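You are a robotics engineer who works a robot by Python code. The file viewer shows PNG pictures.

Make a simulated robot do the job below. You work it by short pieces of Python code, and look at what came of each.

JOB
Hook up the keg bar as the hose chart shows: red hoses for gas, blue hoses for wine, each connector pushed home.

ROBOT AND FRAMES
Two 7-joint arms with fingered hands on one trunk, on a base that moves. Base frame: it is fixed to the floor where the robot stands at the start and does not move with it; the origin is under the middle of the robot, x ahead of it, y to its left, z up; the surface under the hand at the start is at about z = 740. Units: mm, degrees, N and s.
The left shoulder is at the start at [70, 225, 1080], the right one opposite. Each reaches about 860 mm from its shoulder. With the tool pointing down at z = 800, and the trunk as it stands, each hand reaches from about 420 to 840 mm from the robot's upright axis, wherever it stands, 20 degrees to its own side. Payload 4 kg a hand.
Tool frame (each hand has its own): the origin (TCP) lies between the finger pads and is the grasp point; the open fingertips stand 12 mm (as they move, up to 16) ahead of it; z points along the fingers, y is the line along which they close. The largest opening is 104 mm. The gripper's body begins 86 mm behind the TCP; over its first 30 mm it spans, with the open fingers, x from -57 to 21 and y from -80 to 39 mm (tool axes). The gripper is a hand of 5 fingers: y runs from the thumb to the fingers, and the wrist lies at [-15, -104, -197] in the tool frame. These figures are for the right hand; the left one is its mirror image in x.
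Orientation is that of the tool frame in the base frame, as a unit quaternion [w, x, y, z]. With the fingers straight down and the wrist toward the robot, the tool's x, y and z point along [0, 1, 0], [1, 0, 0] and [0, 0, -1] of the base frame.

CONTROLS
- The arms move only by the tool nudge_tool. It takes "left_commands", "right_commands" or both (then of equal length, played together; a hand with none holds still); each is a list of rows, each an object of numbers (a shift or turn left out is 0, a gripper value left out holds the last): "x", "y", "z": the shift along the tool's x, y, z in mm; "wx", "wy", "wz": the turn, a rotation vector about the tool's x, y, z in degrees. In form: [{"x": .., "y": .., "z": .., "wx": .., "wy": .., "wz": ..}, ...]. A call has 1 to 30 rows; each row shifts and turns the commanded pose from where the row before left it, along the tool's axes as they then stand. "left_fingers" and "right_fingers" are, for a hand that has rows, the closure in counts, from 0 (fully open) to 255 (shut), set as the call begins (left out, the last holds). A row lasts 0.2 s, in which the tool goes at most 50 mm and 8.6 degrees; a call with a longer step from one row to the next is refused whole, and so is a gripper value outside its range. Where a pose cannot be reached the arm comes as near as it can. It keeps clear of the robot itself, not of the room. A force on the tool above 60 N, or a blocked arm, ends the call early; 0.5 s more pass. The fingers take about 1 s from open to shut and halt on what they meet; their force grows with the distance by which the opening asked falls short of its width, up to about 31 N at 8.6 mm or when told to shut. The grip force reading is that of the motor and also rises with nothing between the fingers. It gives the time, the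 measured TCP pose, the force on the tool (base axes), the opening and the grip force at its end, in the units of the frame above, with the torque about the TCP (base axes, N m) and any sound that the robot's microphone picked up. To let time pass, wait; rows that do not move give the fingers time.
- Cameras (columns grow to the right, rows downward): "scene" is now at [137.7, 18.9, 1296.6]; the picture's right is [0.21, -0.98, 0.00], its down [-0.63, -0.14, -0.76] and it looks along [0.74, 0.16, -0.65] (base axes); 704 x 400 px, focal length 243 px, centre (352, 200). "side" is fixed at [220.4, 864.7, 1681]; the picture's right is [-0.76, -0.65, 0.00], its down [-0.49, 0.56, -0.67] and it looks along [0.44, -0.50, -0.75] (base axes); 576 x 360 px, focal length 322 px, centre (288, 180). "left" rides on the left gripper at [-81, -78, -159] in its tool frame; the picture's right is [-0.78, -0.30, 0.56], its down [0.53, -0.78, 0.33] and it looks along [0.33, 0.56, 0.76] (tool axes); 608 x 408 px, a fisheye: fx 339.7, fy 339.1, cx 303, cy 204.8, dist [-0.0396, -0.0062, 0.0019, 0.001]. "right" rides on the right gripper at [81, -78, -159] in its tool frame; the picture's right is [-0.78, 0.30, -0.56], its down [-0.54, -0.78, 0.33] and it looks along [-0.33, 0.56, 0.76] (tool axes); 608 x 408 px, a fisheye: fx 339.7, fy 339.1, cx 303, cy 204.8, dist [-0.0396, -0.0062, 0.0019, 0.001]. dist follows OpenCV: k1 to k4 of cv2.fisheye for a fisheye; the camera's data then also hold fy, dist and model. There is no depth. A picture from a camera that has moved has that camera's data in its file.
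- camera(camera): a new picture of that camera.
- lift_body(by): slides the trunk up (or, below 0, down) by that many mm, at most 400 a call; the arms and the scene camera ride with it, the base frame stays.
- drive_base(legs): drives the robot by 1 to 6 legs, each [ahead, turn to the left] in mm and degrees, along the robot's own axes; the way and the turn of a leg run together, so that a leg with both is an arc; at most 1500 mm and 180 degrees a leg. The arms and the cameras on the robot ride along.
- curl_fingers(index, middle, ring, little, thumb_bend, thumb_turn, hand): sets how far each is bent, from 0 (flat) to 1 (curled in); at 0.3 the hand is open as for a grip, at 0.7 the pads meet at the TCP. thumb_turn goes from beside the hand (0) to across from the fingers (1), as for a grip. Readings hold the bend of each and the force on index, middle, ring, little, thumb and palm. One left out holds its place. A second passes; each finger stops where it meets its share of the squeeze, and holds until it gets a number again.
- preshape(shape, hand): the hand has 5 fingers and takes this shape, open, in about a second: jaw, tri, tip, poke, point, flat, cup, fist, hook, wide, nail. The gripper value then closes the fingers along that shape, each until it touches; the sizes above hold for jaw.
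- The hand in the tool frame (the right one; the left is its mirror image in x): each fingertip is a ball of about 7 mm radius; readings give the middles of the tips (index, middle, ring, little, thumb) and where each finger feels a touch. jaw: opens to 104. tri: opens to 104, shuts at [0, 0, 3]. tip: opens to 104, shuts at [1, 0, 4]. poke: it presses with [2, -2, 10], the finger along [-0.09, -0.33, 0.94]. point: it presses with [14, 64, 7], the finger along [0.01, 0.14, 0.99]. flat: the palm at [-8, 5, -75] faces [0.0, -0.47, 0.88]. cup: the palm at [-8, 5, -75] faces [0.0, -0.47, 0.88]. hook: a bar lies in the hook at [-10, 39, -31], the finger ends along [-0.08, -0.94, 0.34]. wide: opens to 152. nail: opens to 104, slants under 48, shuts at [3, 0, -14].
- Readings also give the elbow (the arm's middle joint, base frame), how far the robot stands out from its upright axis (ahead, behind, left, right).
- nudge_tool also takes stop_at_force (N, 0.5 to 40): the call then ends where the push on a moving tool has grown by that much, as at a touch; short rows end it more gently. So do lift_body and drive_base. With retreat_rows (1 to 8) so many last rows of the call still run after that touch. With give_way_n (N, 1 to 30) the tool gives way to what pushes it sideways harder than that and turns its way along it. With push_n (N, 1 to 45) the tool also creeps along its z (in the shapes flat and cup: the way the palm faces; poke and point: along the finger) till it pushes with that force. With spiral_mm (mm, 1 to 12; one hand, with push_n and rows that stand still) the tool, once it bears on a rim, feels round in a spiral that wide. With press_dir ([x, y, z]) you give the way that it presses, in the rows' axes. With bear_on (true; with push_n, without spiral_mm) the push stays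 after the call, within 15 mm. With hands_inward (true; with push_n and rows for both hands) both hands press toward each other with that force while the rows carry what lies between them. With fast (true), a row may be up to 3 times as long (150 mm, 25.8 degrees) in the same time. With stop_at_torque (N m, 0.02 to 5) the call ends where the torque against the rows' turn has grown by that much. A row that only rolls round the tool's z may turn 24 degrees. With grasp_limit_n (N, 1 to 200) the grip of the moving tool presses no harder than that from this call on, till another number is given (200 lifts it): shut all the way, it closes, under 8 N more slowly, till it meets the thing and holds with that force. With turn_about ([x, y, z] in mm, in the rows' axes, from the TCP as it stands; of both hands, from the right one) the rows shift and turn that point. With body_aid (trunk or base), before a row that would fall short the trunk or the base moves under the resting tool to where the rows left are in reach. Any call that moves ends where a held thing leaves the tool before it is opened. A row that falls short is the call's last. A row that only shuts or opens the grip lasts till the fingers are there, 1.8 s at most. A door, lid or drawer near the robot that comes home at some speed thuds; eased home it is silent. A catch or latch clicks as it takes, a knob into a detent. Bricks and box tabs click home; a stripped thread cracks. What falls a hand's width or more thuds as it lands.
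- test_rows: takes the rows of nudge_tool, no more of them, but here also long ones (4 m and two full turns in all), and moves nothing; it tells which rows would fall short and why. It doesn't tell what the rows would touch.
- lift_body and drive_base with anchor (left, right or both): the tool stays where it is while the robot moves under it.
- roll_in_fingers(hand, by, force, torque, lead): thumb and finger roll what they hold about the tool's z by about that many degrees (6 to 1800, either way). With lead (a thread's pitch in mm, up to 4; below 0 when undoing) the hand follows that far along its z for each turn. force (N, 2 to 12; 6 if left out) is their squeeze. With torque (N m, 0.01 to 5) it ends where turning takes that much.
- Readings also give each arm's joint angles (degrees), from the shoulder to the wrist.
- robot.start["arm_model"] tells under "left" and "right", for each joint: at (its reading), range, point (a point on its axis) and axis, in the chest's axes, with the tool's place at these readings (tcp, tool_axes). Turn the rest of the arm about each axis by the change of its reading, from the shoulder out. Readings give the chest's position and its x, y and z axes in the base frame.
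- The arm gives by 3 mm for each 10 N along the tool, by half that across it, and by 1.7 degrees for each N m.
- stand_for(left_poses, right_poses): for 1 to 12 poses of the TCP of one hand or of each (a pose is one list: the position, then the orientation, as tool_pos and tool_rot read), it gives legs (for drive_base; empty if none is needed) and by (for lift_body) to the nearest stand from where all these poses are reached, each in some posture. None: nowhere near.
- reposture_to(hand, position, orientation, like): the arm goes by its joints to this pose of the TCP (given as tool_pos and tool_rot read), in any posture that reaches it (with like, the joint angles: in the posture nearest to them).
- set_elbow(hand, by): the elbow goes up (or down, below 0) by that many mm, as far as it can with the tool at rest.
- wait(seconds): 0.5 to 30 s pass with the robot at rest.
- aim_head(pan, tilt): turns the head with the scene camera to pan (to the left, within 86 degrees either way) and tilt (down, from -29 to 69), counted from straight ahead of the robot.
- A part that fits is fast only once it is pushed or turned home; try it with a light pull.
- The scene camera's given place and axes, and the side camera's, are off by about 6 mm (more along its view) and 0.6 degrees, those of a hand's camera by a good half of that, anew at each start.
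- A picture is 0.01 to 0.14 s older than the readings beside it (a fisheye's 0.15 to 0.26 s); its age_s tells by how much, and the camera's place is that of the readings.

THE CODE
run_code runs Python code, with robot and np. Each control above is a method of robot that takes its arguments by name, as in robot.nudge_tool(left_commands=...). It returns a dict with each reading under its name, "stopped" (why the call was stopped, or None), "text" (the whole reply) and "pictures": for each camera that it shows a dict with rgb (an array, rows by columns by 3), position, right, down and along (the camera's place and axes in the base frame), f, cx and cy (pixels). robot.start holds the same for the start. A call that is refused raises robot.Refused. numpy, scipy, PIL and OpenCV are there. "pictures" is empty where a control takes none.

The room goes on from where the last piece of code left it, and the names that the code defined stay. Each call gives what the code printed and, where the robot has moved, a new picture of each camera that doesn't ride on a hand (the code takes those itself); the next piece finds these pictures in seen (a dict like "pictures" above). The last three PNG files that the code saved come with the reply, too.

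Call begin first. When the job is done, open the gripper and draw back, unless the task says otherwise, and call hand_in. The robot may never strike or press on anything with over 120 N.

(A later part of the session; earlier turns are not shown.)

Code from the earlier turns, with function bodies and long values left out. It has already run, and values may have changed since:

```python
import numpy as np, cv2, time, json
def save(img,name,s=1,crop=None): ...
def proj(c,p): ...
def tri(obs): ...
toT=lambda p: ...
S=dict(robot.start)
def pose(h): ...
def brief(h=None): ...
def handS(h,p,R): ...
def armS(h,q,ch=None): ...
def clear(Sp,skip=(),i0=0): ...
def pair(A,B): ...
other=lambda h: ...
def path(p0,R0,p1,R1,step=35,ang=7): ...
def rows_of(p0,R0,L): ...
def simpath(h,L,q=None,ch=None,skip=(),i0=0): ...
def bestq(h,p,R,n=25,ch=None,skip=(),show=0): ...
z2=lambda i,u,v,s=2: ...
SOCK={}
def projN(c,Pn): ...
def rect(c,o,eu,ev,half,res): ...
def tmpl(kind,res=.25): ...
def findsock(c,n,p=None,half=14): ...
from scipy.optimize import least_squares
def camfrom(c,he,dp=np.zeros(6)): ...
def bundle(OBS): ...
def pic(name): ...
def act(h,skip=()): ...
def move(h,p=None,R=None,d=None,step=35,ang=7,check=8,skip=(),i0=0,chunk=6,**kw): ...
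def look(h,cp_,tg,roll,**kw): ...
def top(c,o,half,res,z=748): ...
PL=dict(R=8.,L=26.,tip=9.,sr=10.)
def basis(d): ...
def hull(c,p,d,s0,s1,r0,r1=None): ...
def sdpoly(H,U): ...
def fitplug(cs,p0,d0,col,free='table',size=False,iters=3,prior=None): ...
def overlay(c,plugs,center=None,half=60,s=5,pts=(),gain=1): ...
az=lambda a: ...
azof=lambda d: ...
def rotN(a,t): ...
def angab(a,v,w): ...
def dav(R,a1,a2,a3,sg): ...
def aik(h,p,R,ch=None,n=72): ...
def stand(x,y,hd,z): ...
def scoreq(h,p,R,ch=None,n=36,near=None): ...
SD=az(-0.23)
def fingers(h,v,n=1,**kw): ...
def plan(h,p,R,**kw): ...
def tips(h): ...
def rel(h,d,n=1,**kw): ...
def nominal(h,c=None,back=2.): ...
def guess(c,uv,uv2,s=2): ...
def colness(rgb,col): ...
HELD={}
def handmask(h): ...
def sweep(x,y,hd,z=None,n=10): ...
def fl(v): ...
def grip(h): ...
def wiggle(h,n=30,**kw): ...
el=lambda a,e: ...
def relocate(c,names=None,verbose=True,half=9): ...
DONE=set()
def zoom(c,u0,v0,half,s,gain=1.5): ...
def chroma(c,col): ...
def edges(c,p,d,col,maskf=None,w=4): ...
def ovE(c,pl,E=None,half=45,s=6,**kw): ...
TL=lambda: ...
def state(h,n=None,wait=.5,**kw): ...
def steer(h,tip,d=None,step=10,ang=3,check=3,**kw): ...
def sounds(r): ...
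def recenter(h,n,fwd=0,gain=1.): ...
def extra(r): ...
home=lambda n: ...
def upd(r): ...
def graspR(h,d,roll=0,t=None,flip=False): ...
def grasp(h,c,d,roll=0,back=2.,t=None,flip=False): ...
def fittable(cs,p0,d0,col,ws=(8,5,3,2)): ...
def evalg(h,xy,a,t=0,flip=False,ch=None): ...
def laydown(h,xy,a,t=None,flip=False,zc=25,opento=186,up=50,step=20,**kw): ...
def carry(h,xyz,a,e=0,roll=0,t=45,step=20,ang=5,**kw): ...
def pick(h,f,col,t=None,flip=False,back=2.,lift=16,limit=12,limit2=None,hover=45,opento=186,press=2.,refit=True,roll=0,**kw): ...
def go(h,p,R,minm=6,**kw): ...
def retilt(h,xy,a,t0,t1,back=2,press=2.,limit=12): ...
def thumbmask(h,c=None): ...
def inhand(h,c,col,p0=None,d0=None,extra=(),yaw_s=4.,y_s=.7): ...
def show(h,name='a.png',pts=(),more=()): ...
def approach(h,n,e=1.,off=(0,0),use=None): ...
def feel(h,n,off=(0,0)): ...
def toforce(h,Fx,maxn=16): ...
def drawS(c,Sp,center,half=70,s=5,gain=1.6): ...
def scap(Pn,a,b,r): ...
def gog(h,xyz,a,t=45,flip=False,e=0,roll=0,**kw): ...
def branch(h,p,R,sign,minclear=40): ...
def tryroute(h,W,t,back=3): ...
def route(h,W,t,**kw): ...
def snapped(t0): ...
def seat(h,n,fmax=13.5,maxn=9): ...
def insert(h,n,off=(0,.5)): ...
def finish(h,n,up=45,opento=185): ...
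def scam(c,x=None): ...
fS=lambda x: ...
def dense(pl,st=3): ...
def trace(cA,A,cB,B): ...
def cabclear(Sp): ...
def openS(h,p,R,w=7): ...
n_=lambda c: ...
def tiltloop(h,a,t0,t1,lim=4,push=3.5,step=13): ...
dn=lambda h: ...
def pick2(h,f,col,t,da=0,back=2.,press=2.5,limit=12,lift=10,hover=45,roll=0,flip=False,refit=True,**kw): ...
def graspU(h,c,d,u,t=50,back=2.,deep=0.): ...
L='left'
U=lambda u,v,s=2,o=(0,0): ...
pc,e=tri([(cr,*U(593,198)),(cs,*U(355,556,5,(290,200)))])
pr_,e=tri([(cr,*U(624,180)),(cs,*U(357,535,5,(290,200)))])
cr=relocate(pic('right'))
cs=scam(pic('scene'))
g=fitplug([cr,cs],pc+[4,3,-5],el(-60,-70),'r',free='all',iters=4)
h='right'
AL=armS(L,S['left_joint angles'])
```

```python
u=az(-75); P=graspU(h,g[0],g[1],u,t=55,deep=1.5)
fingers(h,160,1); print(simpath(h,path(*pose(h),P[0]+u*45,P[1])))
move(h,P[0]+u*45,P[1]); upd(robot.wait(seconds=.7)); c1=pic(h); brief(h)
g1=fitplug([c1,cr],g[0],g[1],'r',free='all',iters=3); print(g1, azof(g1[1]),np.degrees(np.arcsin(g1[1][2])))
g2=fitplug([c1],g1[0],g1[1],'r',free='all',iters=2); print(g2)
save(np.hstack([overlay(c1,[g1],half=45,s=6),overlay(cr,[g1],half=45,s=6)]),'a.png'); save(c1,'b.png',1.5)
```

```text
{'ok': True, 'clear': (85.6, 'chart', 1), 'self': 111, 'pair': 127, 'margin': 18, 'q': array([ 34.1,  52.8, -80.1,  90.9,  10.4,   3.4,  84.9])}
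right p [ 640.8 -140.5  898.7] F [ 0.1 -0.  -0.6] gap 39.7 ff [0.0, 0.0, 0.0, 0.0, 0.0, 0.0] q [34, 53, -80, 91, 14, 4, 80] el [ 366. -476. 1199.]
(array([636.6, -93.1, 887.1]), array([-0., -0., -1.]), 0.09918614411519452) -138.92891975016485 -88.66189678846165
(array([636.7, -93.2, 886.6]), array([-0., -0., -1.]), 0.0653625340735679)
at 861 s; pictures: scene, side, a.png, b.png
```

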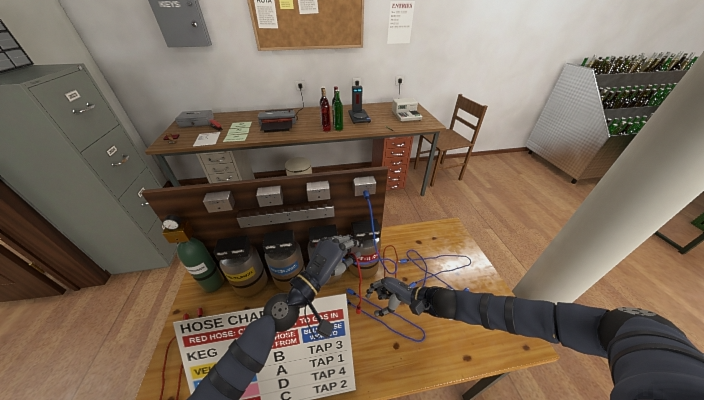

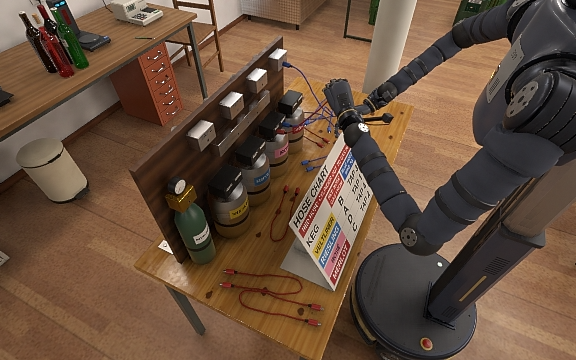

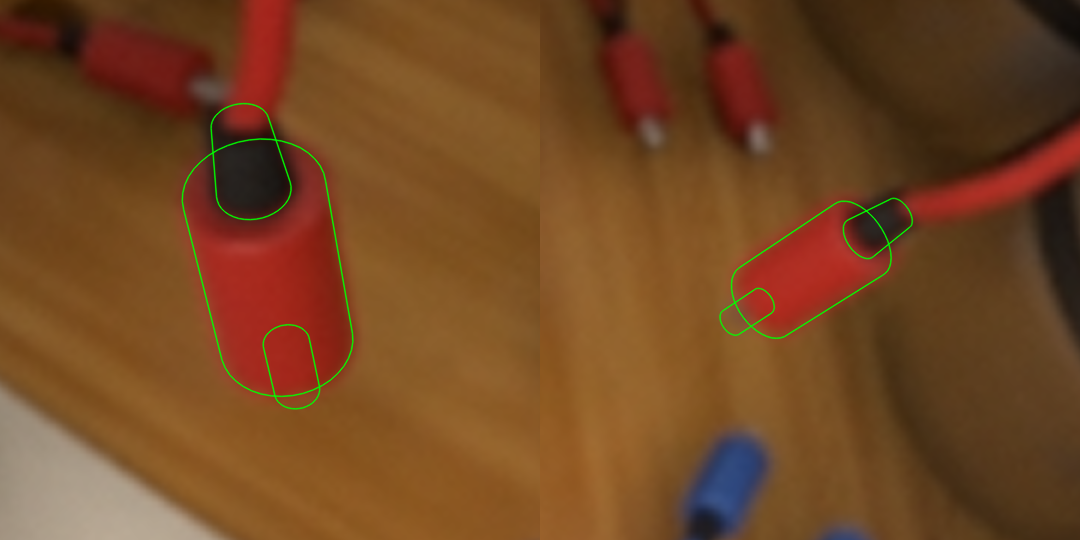

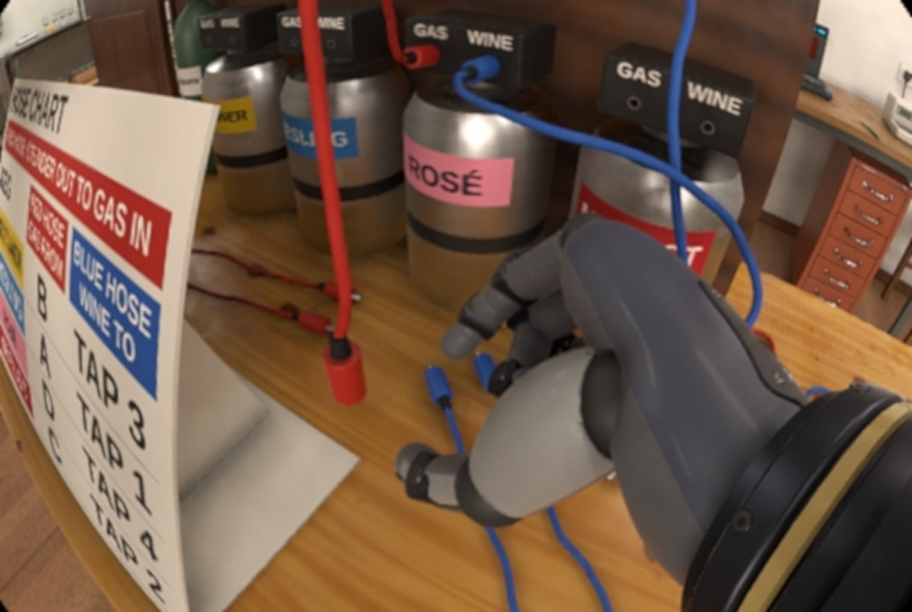

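```python
def relto(h,c,p,R,step=15,ang=5,**kw):
    tp,Rt=c['tool']; r=upd(robot.nudge_tool(**{h+'_commands':rows_of(tp,Rt,path(tp,Rt,np.array(p,float),R,step,ang))},**kw))
    if r['stopped']: print('STOP',r['stopped'])
    return r
def offs(h,c,g):
    tp,R=c['tool']; ft=np.array(c['S'][h+'_fingertips']); sg=1 if h=='left' else -1; dl=R.T@g[1]; off=R.T@(g[0]-tp)-np.array([0,.3,3.3]); up=np.array([sg*dl[2],0,-sg*dl[0]])
    return dict(t=round(float(np.degrees(np.arctan2(dl[2],sg*dl[0]))),1),yaw=round(float(np.degrees(np.arcsin(dl[1]))),1),ahead=round(float(off@dl),1),deep=round(float(off@up),1),y=round(float(off[1]),1))
P=graspU(h,g1[0],g1[1],u,t=55,deep=1.5); print(clear(openS(h,*P,w=14)))
relto(h,c1,*P); upd(robot.wait(seconds=.7)); c2=pic(h)
g2=fitplug([c2],g1[0],g1[1],'r',free='all',iters=3); print(g2,offs(h,c2,g2),offs(h,c2,g1))
save(overlay(c2,[g2],half=50,s=6,gain=1.3),'a.png')
```

```text
(40.1, 'chart', 1)
(array([650.2, -85.3, 848.7]), array([-0.3, -0.4, -0.9]), 0.3143650071802799) {'t': 35.8, 'yaw': -23.8, 'ahead': 26.2, 'deep': -14.5, 'y': 15.0} {'t': 55.0, 'yaw': 0.3, 'ahead': 0.5, 'deep': 1.0, 'y': -1.1}
at 863 s; pictures: scene, side, a.png
```

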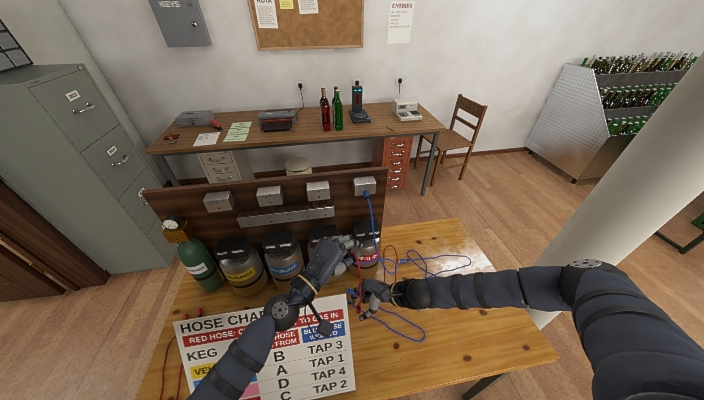

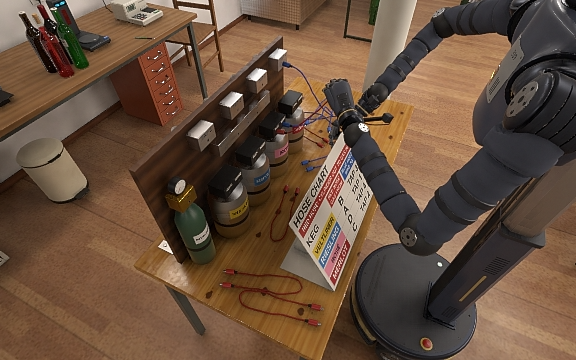

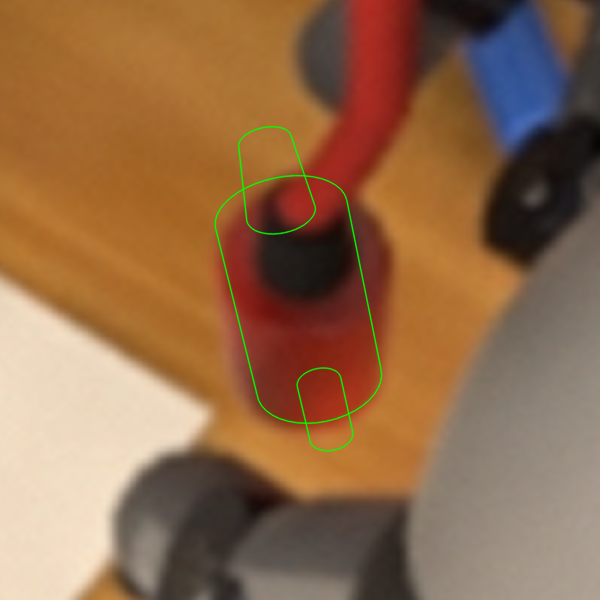

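```python
def airfit(c,g0,col,rs=2.,ds=4.,maskf=None,ws=(9,6,4,2.5,2)):
    p0,d0=np.array(g0[0],float),np.array(g0[1],float); _,a,b=basis(d0); v=p0-c['position']; v/=np.linalg.norm(v); l=PL['L']/2
    def un(x):
        d=d0+a*np.radians(x[3])+b*np.radians(x[4]); return p0+x[:3],d/np.linalg.norm(d)
    x=np.zeros(5)
    for w in ws:
        E=edges(c,*un(x),col,maskf,w)
        f=lambda x:np.r_[sdpoly(hull(c,*un(x),-l,l,PL['R']),E)/.6,x[:3]@v/rs*3,x[3:]/ds*3]
        s=least_squares(f,x,loss='soft_l1',jac=lambda x:np.array([(f(x+e*.03)-f(x-e*.03))/.06 for e in np.eye(5)]).T,max_nfev=20); x=s.x
    return (*un(x),float(np.sqrt(np.mean((s.fun[:len(E)]*.6)**2))),E)
g2=airfit(c2,g1,'r'); print(g2[:3],len(g2[3]),offs(h,c2,g2))
g3=airfit(c1,g1,'r',rs=20,ds=20); print(g3[:3],len(g3[3]))
save(np.hstack([ovE(c2,g2[:2],g2[3],gain=1.3),ovE(c1,g3[:2],g3[3])]),'a.png')
```

```text
(array([635.8, -95.8, 888.7]), array([-0., -0., -1.]), 0.44084764893859313) 60 {'t': 54.8, 'yaw': 0.7, 'ahead': -1.0, 'deep': 3.4, 'y': -2.7}
(array([633.9, -96.5, 892.6]), array([-0.,  0., -1.]), 0.19494646937973206) 67
at 863 s; pictures: a.png
```

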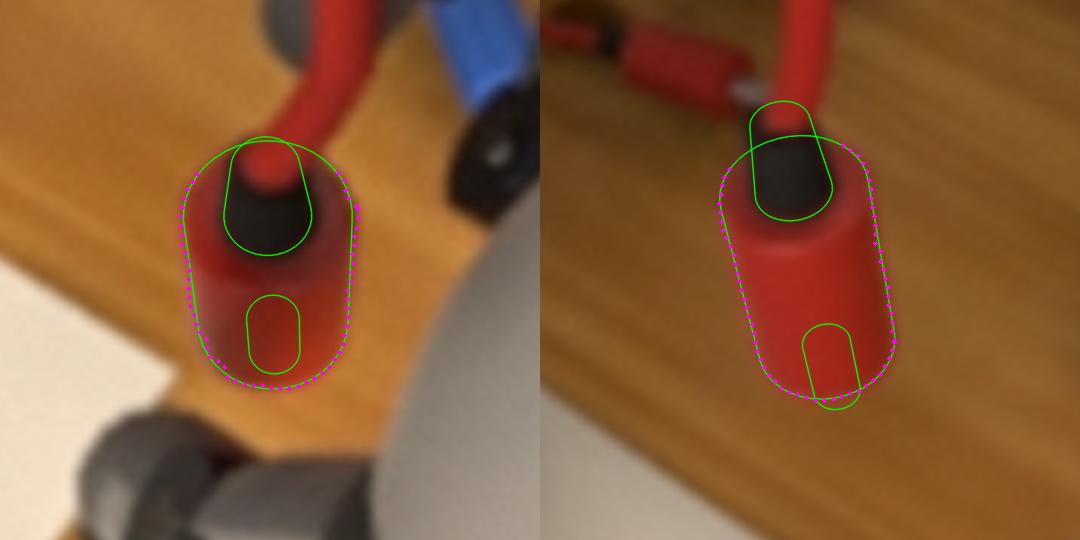

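```python
gr=airfit(cr,g1,'r',rs=20,ds=20,ws=(4,3,2)); gs=airfit(cs,(g[0],g1[1]),'r',rs=20,ds=4,ws=(3,2,1.5)); print(gr[:3],gs[:3])
ob={'c1':(c1,*proj(c1,g3[0])),'c2':(c2,*proj(c2,g2[0])),'cr':(cr,*proj(cr,gr[0])),'cs':(cs,*proj(cs,gs[0]))}
for ks in (('c1','c2'),('c1','cr'),('c2','cr'),('c2','cs'),('c1','cs'),('c1','c2','cr'),('c1','c2','cr','cs')):
    pp,e=tri([ob[k] for k in ks]); print(ks,pp,e,offs(h,c2,(pp,g2[1])))
```

```text
(array([633.3, -94.8, 891.9]), array([-0., -0., -1.]), 0.16293328601913556) (array([633.8, -96.6, 893.5]), array([-0., -0., -1.]), 0.12427039146225158)
('c1', 'c2') [634.2 -96.6 892.5] [0.3, 0.3] {'t': 54.8, 'yaw': 0.7, 'ahead': -4.8, 'deep': 3.8, 'y': -4.5}
('c1', 'cr') [635.5 -94.  889.8] [0.6, 0.6] {'t': 54.8, 'yaw': 0.7, 'ahead': -2.1, 'deep': 1.6, 'y': -2.5}
('c2', 'cr') [634.2 -95.6 891.7] [1.1, 1.1] {'t': 54.8, 'yaw': 0.7, 'ahead': -3.9, 'deep': 2.8, 'y': -4.2}
('c2', 'cs') [634.5 -96.7 892.2] [0.1, 0.1] {'t': 54.8, 'yaw': 0.7, 'ahead': -4.5, 'deep': 4.0, 'y': -4.3}
('c1', 'cs') [633.9 -96.7 892.8] [0.1, 0.1] {'t': 54.8, 'yaw': 0.7, 'ahead': -5.0, 'deep': 3.8, 'y': -4.8}
('c1', 'c2', 'cr') [634.4 -95.6 891.4] [0.2, 1.0, 1.2] {'t': 54.8, 'yaw': 0.7, 'ahead': -3.7, 'deep': 2.9, 'y': -4.0}
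('c1', 'c2', 'cr', 'cs') [633.9 -96.2 892.4] [0.2, 0.8, 1.5, 0.6] {'t': 54.8, 'yaw': 0.7, 'ahead': -4.7, 'deep': 3.4, 'y': -4.7}
at 863 s; pictures: none, as the robot has not moved
```

```python
gg=(np.array([634.1,-96.4,892.4]),g2[1])
for i in range(3):
    P=graspU(h,gg[0],gg[1],u,t=55,deep=1.5,back=2.5); relto(h,c2,*P); upd(robot.wait(seconds=.6)); c2=pic(h)
    g2=airfit(c2,gg,'r',rs=3,ds=4); o=offs(h,c2,g2); print(g2[:3],o); gg=g2[:2]
    if abs(o['deep']-1.5)<.8 and abs(o['ahead']-2.5)<1.8 and abs(o['y'])<2: break
fingers(h,255,9,grasp_limit_n=12); grip(h)
tp,R=c2['tool']; HELD[h]=dict(col='r',c=R.T@(gg[0]-tp),d=R.T@gg[1]); H=state(h); grip(h)
save(np.hstack([ovE(c2,g2[:2],g2[3],gain=1.3),ovE(H['cam'],(H['p'],H['dw']),H['E'],gain=1.3)]),'a.png')
```

```text
(array([635. , -95.4, 892.5]), array([ 0.,  0., -1.]), 0.22461669634693615) {'t': 56.3, 'yaw': 1.7, 'ahead': 3.4, 'deep': 1.1, 'y': 0.5}
right t 866.8 gap 10.4 [9.8, 0.0, 0.0, 0.0, 10.3, 0.1] tips [[0.8, 8.6, 3.7], [-8.9, -1.4, -58.3], [0.0, -14.7, 3.3]] touch [[0.1, 4.9, 3.1], None, None, None, [-0.9, -10.2, 2.6]]
relocate: too few 1
inhand n 25 rms 0.34 t 56.0 yaw -0.1 ahead 2.5 deep 3.5 az -176.4 el -88.8 gap 10.4
right t 867.4 gap 10.4 [9.9, 0.0, 0.1, 0.0, 10.1, 0.0] tips [[0.8, 8.6, 3.7], [-8.9, -1.4, -58.3], [0.0, -14.7, 3.3]] touch [[-0.4, 5.1, 2.8], None, None, None, [-1.1, -9.6, 1.6]]
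at 867 s; pictures: scene, side, a.png
```

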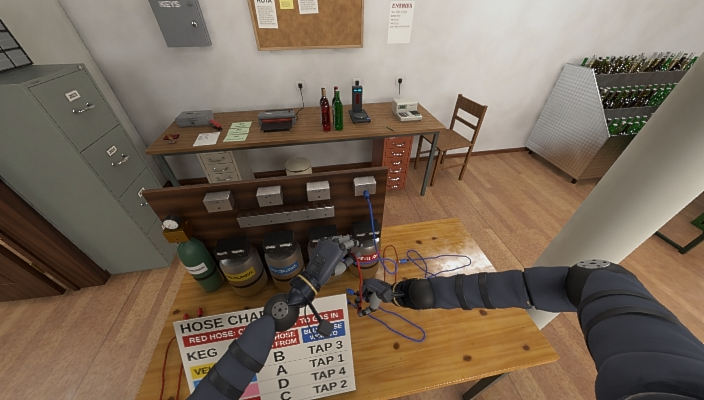

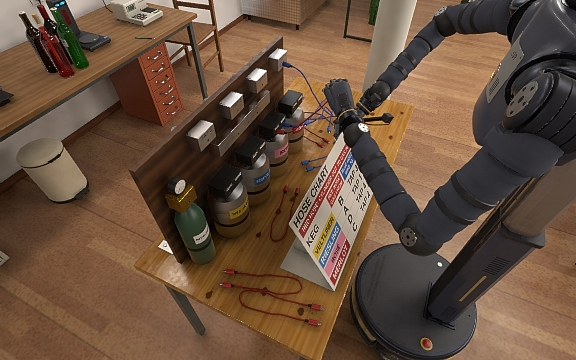

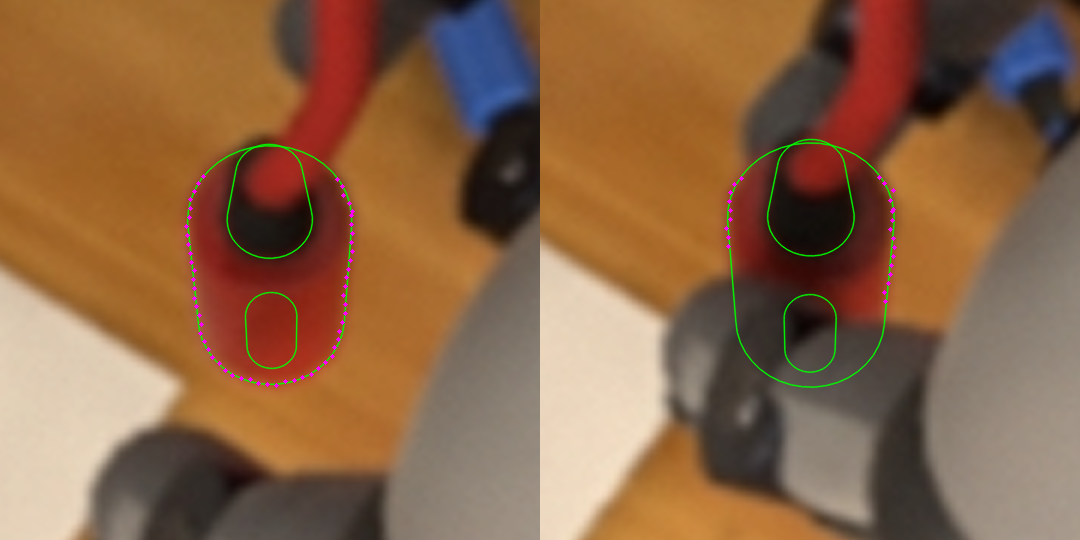

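```python
fingers(h,170,5); upd(robot.wait(seconds=1.2)); c2=pic(h); g2=airfit(c2,gg,'r',rs=3,ds=4); print(offs(h,c2,g2)); gg=g2[:2]
for i in range(3):
    P=graspU(h,gg[0],gg[1],u,t=55,deep=-.5,back=2.5); relto(h,c2,*P); upd(robot.wait(seconds=.6)); c2=pic(h)
    g2=airfit(c2,gg,'r',rs=3,ds=4); o=offs(h,c2,g2); print(g2[:3],o); gg=g2[:2]
    if abs(o['deep']+.5)<.7 and abs(o['ahead']-2.5)<1.8 and abs(o['y'])<2: break
fingers(h,255,9,grasp_limit_n=12); grip(h)
tp,R=c2['tool']; HELD[h]=dict(col='r',c=R.T@(gg[0]-tp),d=R.T@gg[1]); H=state(h); grip(h)
fingers(h,255,4,grasp_limit_n=20); H=state(h,wait=1.5); grip(h)
save(np.hstack([ovE(c2,g2[:2],g2[3],gain=1.3),ovE(H['cam'],(H['p'],H['dw']),H['E'],gain=1.3)]),'a.png')
```

```text
{'t': 55.8, 'yaw': 1.6, 'ahead': 3.6, 'deep': 2.5, 'y': 0.2}
(array([634.6, -96.2, 892.3]), array([ 0.,  0., -1.]), 0.23857036541770896) {'t': 55.9, 'yaw': 0.9, 'ahead': 0.7, 'deep': -0.7, 'y': -0.7}
(array([634. , -95.9, 892.2]), array([ 0.,  0., -1.]), 0.26003146545437933) {'t': 55.2, 'yaw': -0.1, 'ahead': 3.5, 'deep': -0.8, 'y': -0.1}
right t 876.5 gap 11.0 [5.2, 0.0, 0.0, 0.1, 5.6, 0.1] tips [[1.3, 10.1, 4.1], [-8.2, -2.9, -57.0], [-0.6, -16.4, 3.0]] touch [[1.9, 5.5, 4.9], None, None, None, [2.1, -10.3, 4.2]]
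relocate: too few 1
inhand n 33 rms 0.26 t 55.0 yaw -0.8 ahead 1.7 deep -2.1 az 45.0 el -88.9 gap 11.0
right t 877.0 gap 11.0 [5.2, 0.0, 0.1, 0.0, 5.6, 0.0] tips [[1.3, 10.1, 4.1], [-8.2, -2.9, -57.0], [-0.6, -16.4, 3.0]] touch [[1.7, 4.5, 4.5], None, None, None, [2.5, -9.9, 3.6]]
relocate: too few 1
inhand n 33 rms 0.25 t 56.4 yaw 1.1 ahead -0.3 deep -1.6 az 49.9 el -86.6 gap 10.2
right t 879.4 gap 10.2 [8.2, 0.1, 0.0, 0.1, 8.7, 0.1] tips [[2.0, 8.6, 4.1], [-7.8, -3.5, -57.8], [-0.6, -16.4, 3.0]] touch [[2.3, 5.4, 5.3], None, None, None, [1.7, -10.1, 3.8]]
at 879 s; pictures: scene, side, a.png
```

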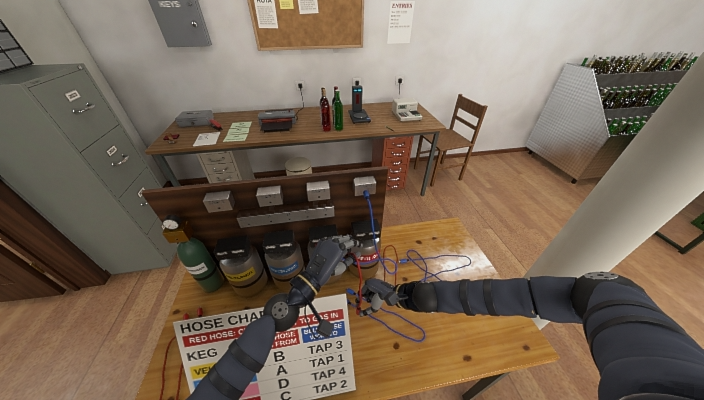

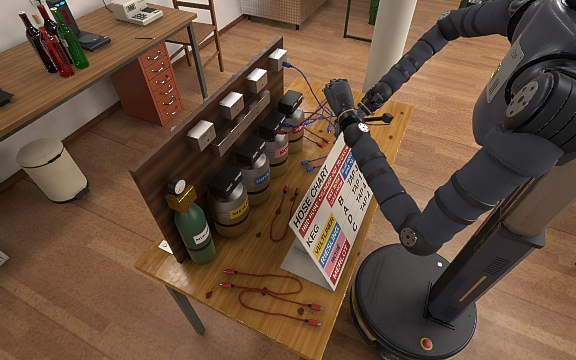

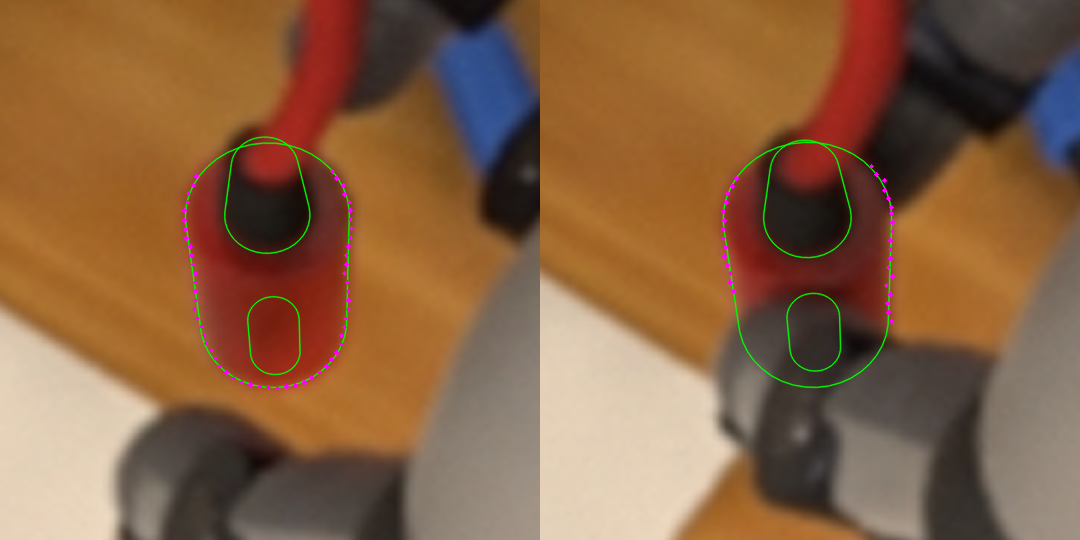

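```python
def airgrip(h,gg,u,col,t=55,deep=.4,back=2.5,y=-2.,tries=4,opento=180,lo=0.,hi=2.6):
    for k in range(tries):
        fingers(h,opento,5); upd(robot.wait(seconds=1.)); c2=pic(h); g2=airfit(c2,gg,col,rs=3,ds=4); gg=g2[:2]
        for i in range(5):
            o=offs(h,c2,g2); print('  ',round(g2[2],2),len(g2[3]),o)
            if g2[2]>.7 or len(g2[3])<25: save(ovE(c2,g2[:2],g2[3],gain=1.3),'a.png'); raise Exception('fit doubtful')
            if abs(o['deep']-deep)<.55 and abs(o['ahead']-back)<2 and abs(o['y']-y)<2 and abs(o['yaw'])<5 and abs(o['t']-t)<5: break
            p,R=graspU(h,gg[0],gg[1],u,t=t,deep=deep,back=back)
            if abs(o['yaw'])<4 and abs(o['t']-t)<4:
                R=c2['tool'][1]; dl=R.T@gg[1]; sg=1 if h=='left' else -1; p=gg[0]-R@(np.array([0,0,3.3])+back*dl+deep*np.array([sg*dl[2],0,-sg*dl[0]]))
            relto(h,c2,p-R[:,1]*(y+.3),R); upd(robot.wait(seconds=.6)); c2=pic(h); g2=airfit(c2,gg,col,rs=3,ds=4); gg=g2[:2]
        fingers(h,255,8,grasp_limit_n=12)
        tp,R=c2['tool']; HELD[h]=dict(col=col,c=R.T@(gg[0]-tp),d=R.T@gg[1]); H=state(h); grip(h)
        save(np.hstack([ovE(c2,g2[:2],g2[3],gain=1.3),ovE(H['cam'],(H['p'],H['dw']),H['E'],gain=1.3)]),'a.png')
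        if lo<=H['deep']<=hi and S[h+'_finger_gap']>8.5: return True
        deep+=float(np.clip((1.3-H['deep'])*.25,-.6,.6))
    return False
print(airgrip(h,gg,u,'r'))
```

```text
0.23 59 {'t': 54.9, 'yaw': -0.1, 'ahead': 3.7, 'deep': 0.3, 'y': 0.8}
   0.35 54 {'t': 55.2, 'yaw': 0.2, 'ahead': 1.0, 'deep': -1.2, 'y': -3.9}
   0.26 59 {'t': 54.7, 'yaw': 0.3, 'ahead': 3.0, 'deep': 2.3, 'y': -0.7}
   0.38 60 {'t': 55.1, 'yaw': 0.2, 'ahead': 2.5, 'deep': -0.7, 'y': -2.4}
   0.37 55 {'t': 55.0, 'yaw': 0.5, 'ahead': 3.0, 'deep': 0.3, 'y': -2.3}
relocate: too few 1
inhand n 24 rms 0.34 t 54.3 yaw -0.2 ahead 4.7 deep 1.0 az 10.2 el -88.6 gap 10.2
right t 890.7 gap 10.2 [10.8, 0.1, 0.0, 0.0, 10.8, 0.1] tips [[1.5, 10.1, 4.4], [-7.8, -1.4, -57.9], [-0.1, -14.5, 3.5]] touch [[1.7, 5.8, 4.5], None, None, None, [0.2, -8.6, 2.1]]
True
at 891 s; pictures: scene, side, a.png
```

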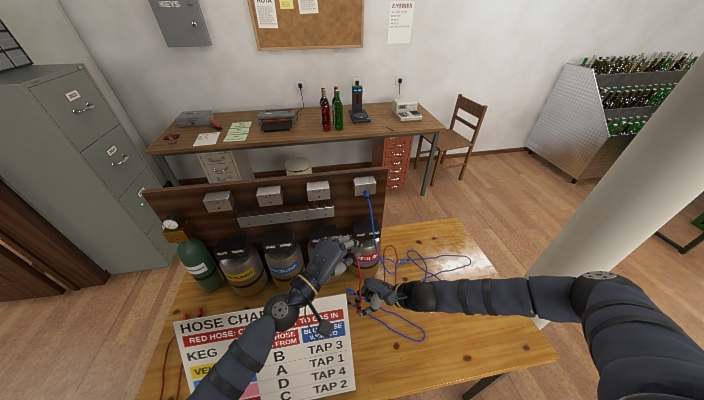

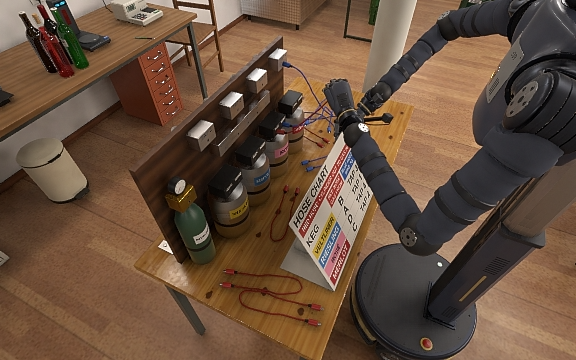

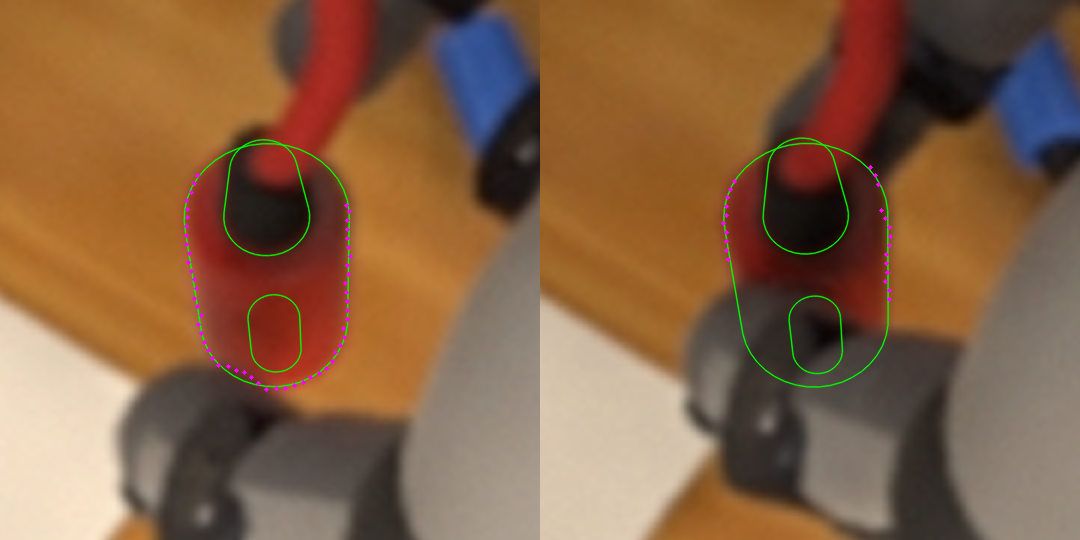

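```python
fingers(h,255,1,grasp_limit_n=18)
fingers(L,150,1)
r=move(L,(705,-75,1085),graspR(L,el(35,-10),-25,t=0),step=25,ang=8,check=5); print(toT(S['left_force']))
R=pose(L)[1]; r=move(L,pose(L)[0]-R[:,2]*45,step=20,stop_at_force=3); print(toT(S['left_force']))
cl=pic(L); H=state(h); save(cl,'a.png',1.5)
W=[((660,-130,980),-10,-50,-40),((700,-90,1070),0,-15,-15),((790,-40,1060),0,0,0),((858,-34.4,1038.5),0,1,0)]
print(graspR(h,az(0),40,t=54).round(2)[:,2]); tryroute(h,W,54)
```

```text
[-0.3  0.3 -0.5]
STOP stopped in row 3 (left hand): the force on the tool changed by as much as was asked; the commanded pose now lies on the row's line, as far along as the tool got
[ 0.6  0.7 -2.5]
relocate: too few 1
inhand n 29 rms 0.27 t 56.6 yaw -0.4 ahead 1.9 deep 1.0 az 75.8 el -87.4 gap 8.7
[ 0.8 -0.4 -0.5]
((660, -130, 980), -10, -50, -40) True (47.5, 'chart', 3) self 189 pair 84 mg 36 [ 54.  59. -94. 108.  -7.  -6.  73.]
((700, -90, 1070), 0, -15, -15) True (51.8, 'chart', 2) self 188 pair -1 mg 28 [  85.   52. -118.  116.  -12.  -15.   50.]
((790, -40, 1060), 0, 0, 0) True (84.7, 'chart', 18) self 195 pair -24 mg 24 [  89.   32. -123.  100.  -12.  -25.   42.]
((858, -34.4, 1038.5), 0, 1, 0) True (45.7, 'heads', 2) self 184 pair -30 mg 25 [  83.   26. -118.   81.  -16.  -14.   44.]
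at 897 s; pictures: scene, side, a.png
```

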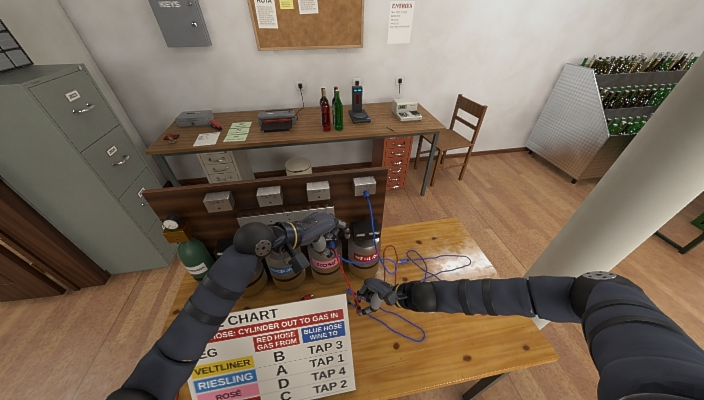

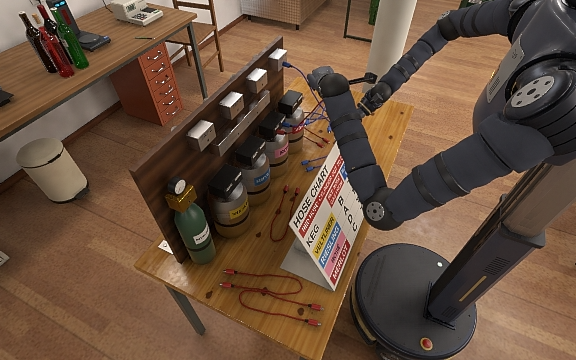

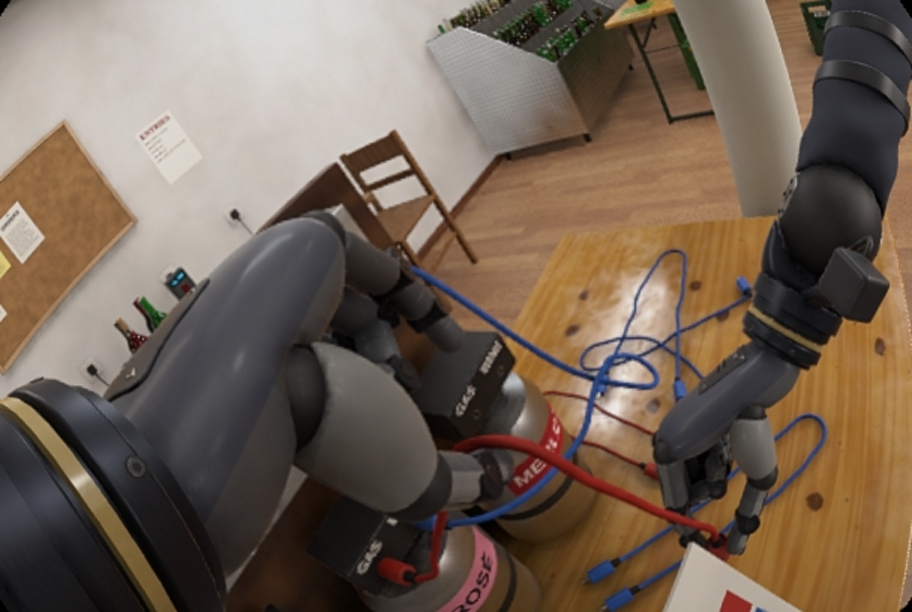

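```python
fingers(L,90,1); p,R=pose(L)
move(L,p+[5,0,-55],graspR(L,el(35,-10),-10,t=0),step=30,check=5); R=pose(L)[1]; print(toT(S['left_force']))
move(L,pose(L)[0]-R[:,1]*20,step=30,check=5); c0=pic(L)
r=move(L,pose(L)[0]-R[:,2]*60-R[:,1]*15,step=25,check=5); print(toT(S['left_force']),pose(L)[0])
cl=pic(L); grip(h); save(np.hstack([c0['rgb'],cl['rgb']]),'a.png',1.3)
```

```text
[ 0.7  0.3 -0.3]
[-0.6 -0.   0.1] [ 687.7  -15.7 1118.6]
right t 904.2 gap 8.1 [17.0, 0.0, 0.0, 0.0, 17.0, 0.0] tips [[0.5, 8.8, 4.2], [-7.8, -1.4, -57.9], [0.4, -15.3, 3.2]] touch [[0.8, 5.5, 4.1], None, None, None, [0.4, -10.0, 2.8]]
at 904 s; pictures: scene, side, a.png
```

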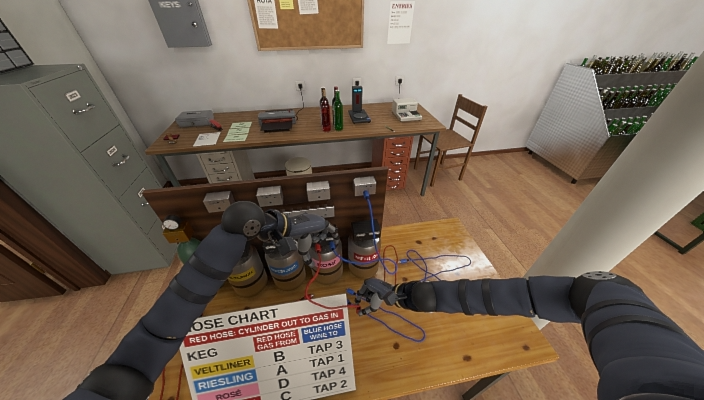

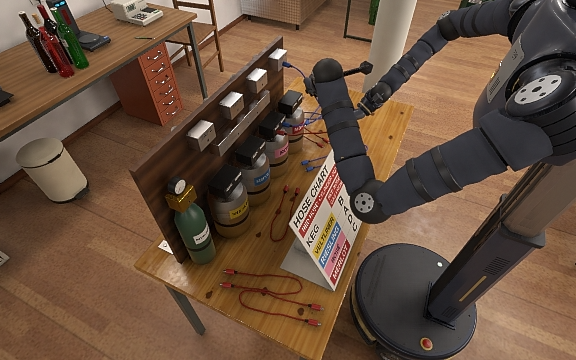

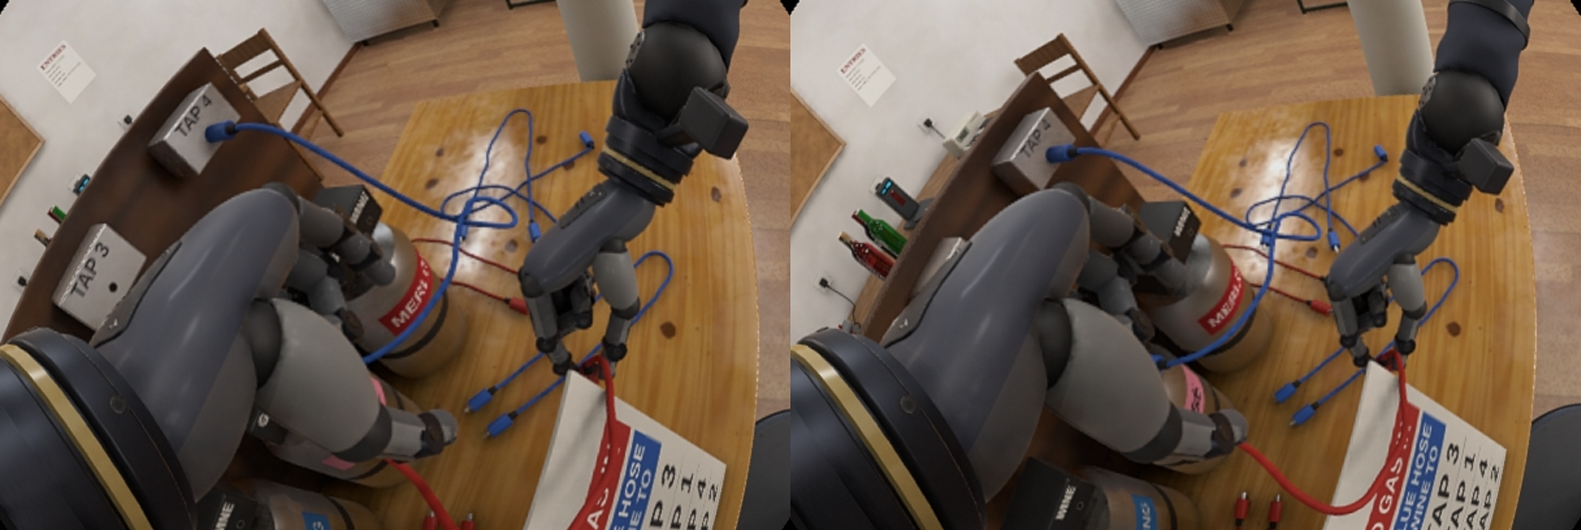

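```python
move(L,(640,200,1240),graspR(L,az(35),-10,t=20),step=48,ang=8)
route(h,W[:1],54,step=30,ang=7); H=state(h,wait=.5)
route(h,W[1:3],54,step=30,ang=7); H=state(h,'D'); show(h,pts=[SOCK['D']])
```

```text
at [ 658. -128.  986.] gap 8.5 ff 16.6 q [54, 59, -94, 107, -6, -6, 71] (257.9, 'chart', 20)
inhand n 24 rms 0.25 t 55.2 yaw 6.3 ahead -0.2 deep 1.5 az -1.9 el -46.4 gap 8.5
at [ 696.  -90. 1074.] gap 6.8 ff 16.7 q [85, 52, -117, 116, -12, -15, 49] (266.0, 'chart', 20)
at [ 783.  -42. 1061.] gap 6.8 ff 16.7 q [89, 32, -124, 100, -12, -25, 42] (198.7, 'chart', 20)
inhand n 27 rms 0.18 t 53.4 yaw 0.3 ahead 2.9 deep 1.4 az 0.2 el 0.6 gap 6.8
   tip-sock: along -93.4 left -9.0 up 23.5 reloc [ 1.6 -0.1  1.2] F [2.  0.2 0. ] ff 16.8
at 913 s; pictures: scene, side, a.png
```

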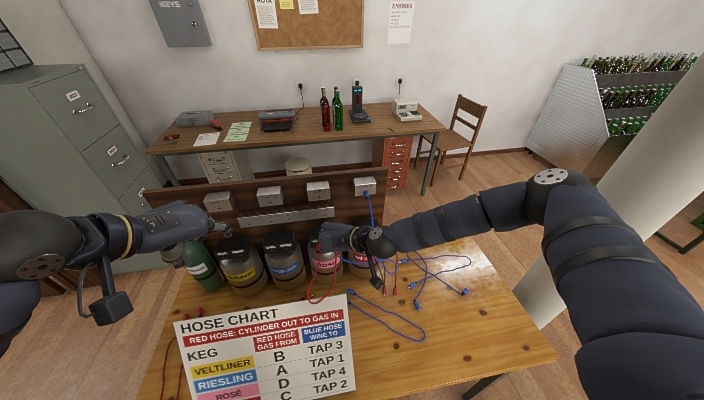

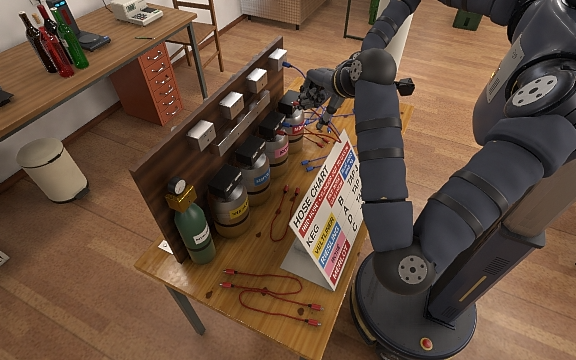

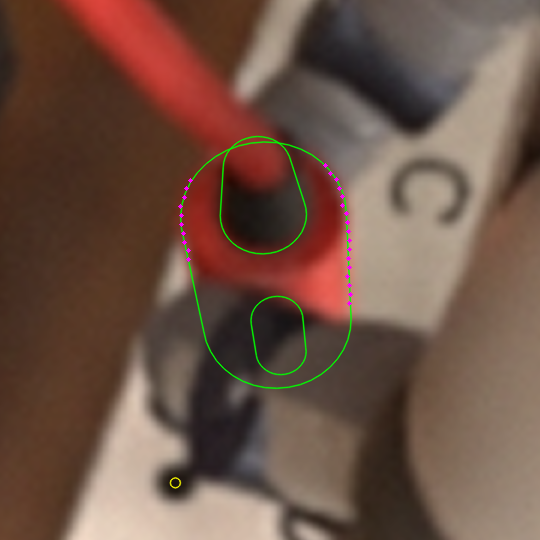

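```python
grip(h); steer(h,SOCK['D']-22*SD,el(-.23,1),step=25); H=state(h,'D'); ok=insert(h,'D'); grip(h)
```

```text
right t 913.1 gap 6.8 [16.8, 0.0, 0.0, 0.0, 16.6, 0.1] tips [[1.0, 9.6, 4.2], [-7.8, -1.4, -57.9], [1.3, -14.3, 2.8]] touch [[1.1, 5.9, 3.8], None, None, None, [-0.3, -8.7, 2.0]]
inhand n 28 rms 0.22 t 52.9 yaw 1.7 ahead 1.4 deep 1.6 az 1.1 el 1.6 gap 6.8
   tip-sock: along -24.2 left 1.9 up 1.5 reloc [-0.  -1.2  1.1] F [-0.2  0.3  0.2] ff 16.7
inhand n 29 rms 0.22 t 53.0 yaw 1.0 ahead 1.9 deep 1.5 az -0.9 el 1.0 gap 6.8
   tip-sock: along -11.5 left -0.9 up 0.3 reloc [ 0.5 -0.4  1.5] F [-0.6 -0.4 -0.4] ff 16.7
inhand n 28 rms 0.20 t 51.9 yaw -0.4 ahead 3.1 deep 1.3 az -2.3 el 2.0 gap 6.8
   tip-sock: along -3.1 left -0.1 up 0.7 reloc [ 0.5 -0.4  1.4] F [0.3 0.6 0.2] ff 16.7
   clearance at home (16.9, 'taps', 7)
   feel: stopped in row 8 (ri [-2.2 -0.  -1.4]
inhand n 28 rms 0.20 t 52.5 yaw -0.3 ahead 2.9 deep 1.3 az -2.2 el 1.4 gap 6.7
   tip-sock: along 1.2 left 0.9 up 0.0 reloc [ 1.6 -0.4  1.5] F [-1.4 -0.  -1.5] ff 16.9
   off 0.8 -0.6 fw 3.5
inhand n 30 rms 0.23 t 51.8 yaw -0.8 ahead 2.8 deep 1.2 az -2.5 el 1.8 gap 6.8
   tip-sock: along 2.2 left 0.6 up 0.2 reloc [ 1.2 -0.4  0.7] F [-5.5  0.4 -1.4] ff 17.7
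   off 0.9 -0.7 fw 3.5
inhand n 30 rms 0.27 t 52.8 yaw -0.2 ahead 2.2 deep 0.8 az -1.8 el 0.8 gap 7.5
   tip-sock: along 3.3 left 1.0 up -0.1 reloc [ 0.4 -0.4  1.2] F [-7.4  1.  -1.5] ff 18.8
   off 0.6 -0.3 fw 3.2
inhand n 30 rms 0.16 t 52.6 yaw 0.1 ahead 1.7 deep 1.0 az -1.4 el 0.9 gap 7.5
   tip-sock: along 3.7 left 1.0 up -0.2 reloc [ 0.4 -0.6  0.9] F [-11.2   1.1  -1.5] ff 18.9
   off 0.4 -0.3 fw 1.7
inhand n 30 rms 0.21 t 54.2 yaw 2.0 ahead -0.4 deep 1.1 az 0.5 el -0.8 gap 7.5
   tip-sock: along 2.2 left 1.4 up -0.3 reloc [0.6 0.1 0.6] F [-11.8   1.3  -0.8] ff 19.0
  >> 927.0 ['heard: snap']
   off -0.2 0.3 fw 1.7
inhand n 30 rms 0.21 t 54.3 yaw 1.6 ahead 0.4 deep 0.9 az -0.0 el -0.7 gap 7.5
   tip-sock: along 6.6 left 1.4 up -0.4 reloc [0.5 0.1 1.1] F [-10.9  -0.1  -0.8] ff 18.1
snapped True
right t 927.5 gap 7.5 [18.1, 0.1, 0.0, 0.1, 19.0, 0.1] tips [[1.0, 9.6, 4.2], [-7.8, -1.4, -57.9], [0.9, -14.1, 2.4]] touch [[1.8, 6.2, 4.4], None, None, None, [1.0, -9.7, 3.2]]
at 928 s; pictures: scene, side, a.png
```

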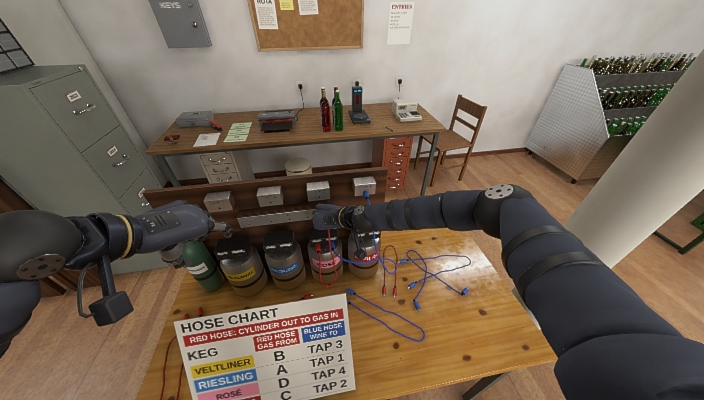

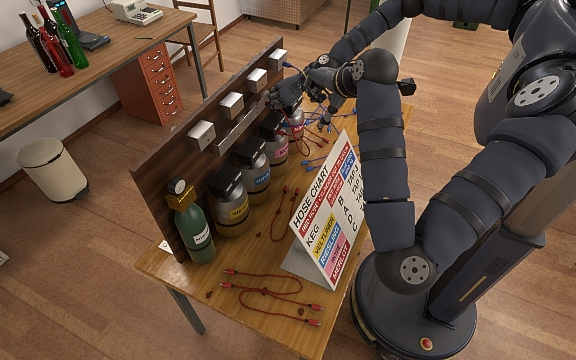

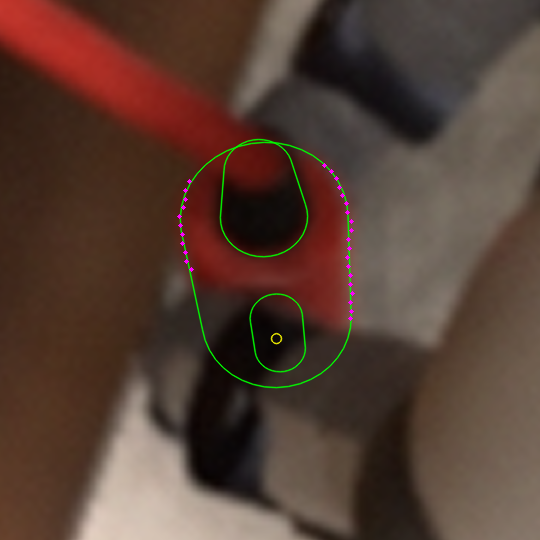

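```python
finish(h,'D',up=35); move(h,d=(-50,-10,40)); upd(robot.wait(seconds=.5)); c=relocate(pic(h))
save(np.hstack([overlay(c,[home(n)],half=35,s=5,gain=1.5) for n in ('D','G3','W3')]),'a.png'); save(c,'b.png',2); print(DONE)
```

```text
inhand n 26 rms 0.19 t 53.0 yaw 2.0 ahead 1.9 deep 1.5 az 0.1 el 1.0 gap 7.5
   tip-sock: along 6.7 left -1.0 up 0.3 reloc [ 1.1 -0.8  1.2] F [ 3.8  0.8 -1. ] ff 17.5
pull test [ 3.9  1.4 -0.9] 6.7
reloc right ['T1', 'T2', 'T3', 'IN', 'A', 'B', 'C', 'W2', 'G2', 'G4', 'W4'] [0.3 0.1 1.4] [13. -2.  3.] rms 0.10
{'G3', 'W3', 'D', 'T4'}
at 940 s; pictures: scene, side, a.png, b.png
```

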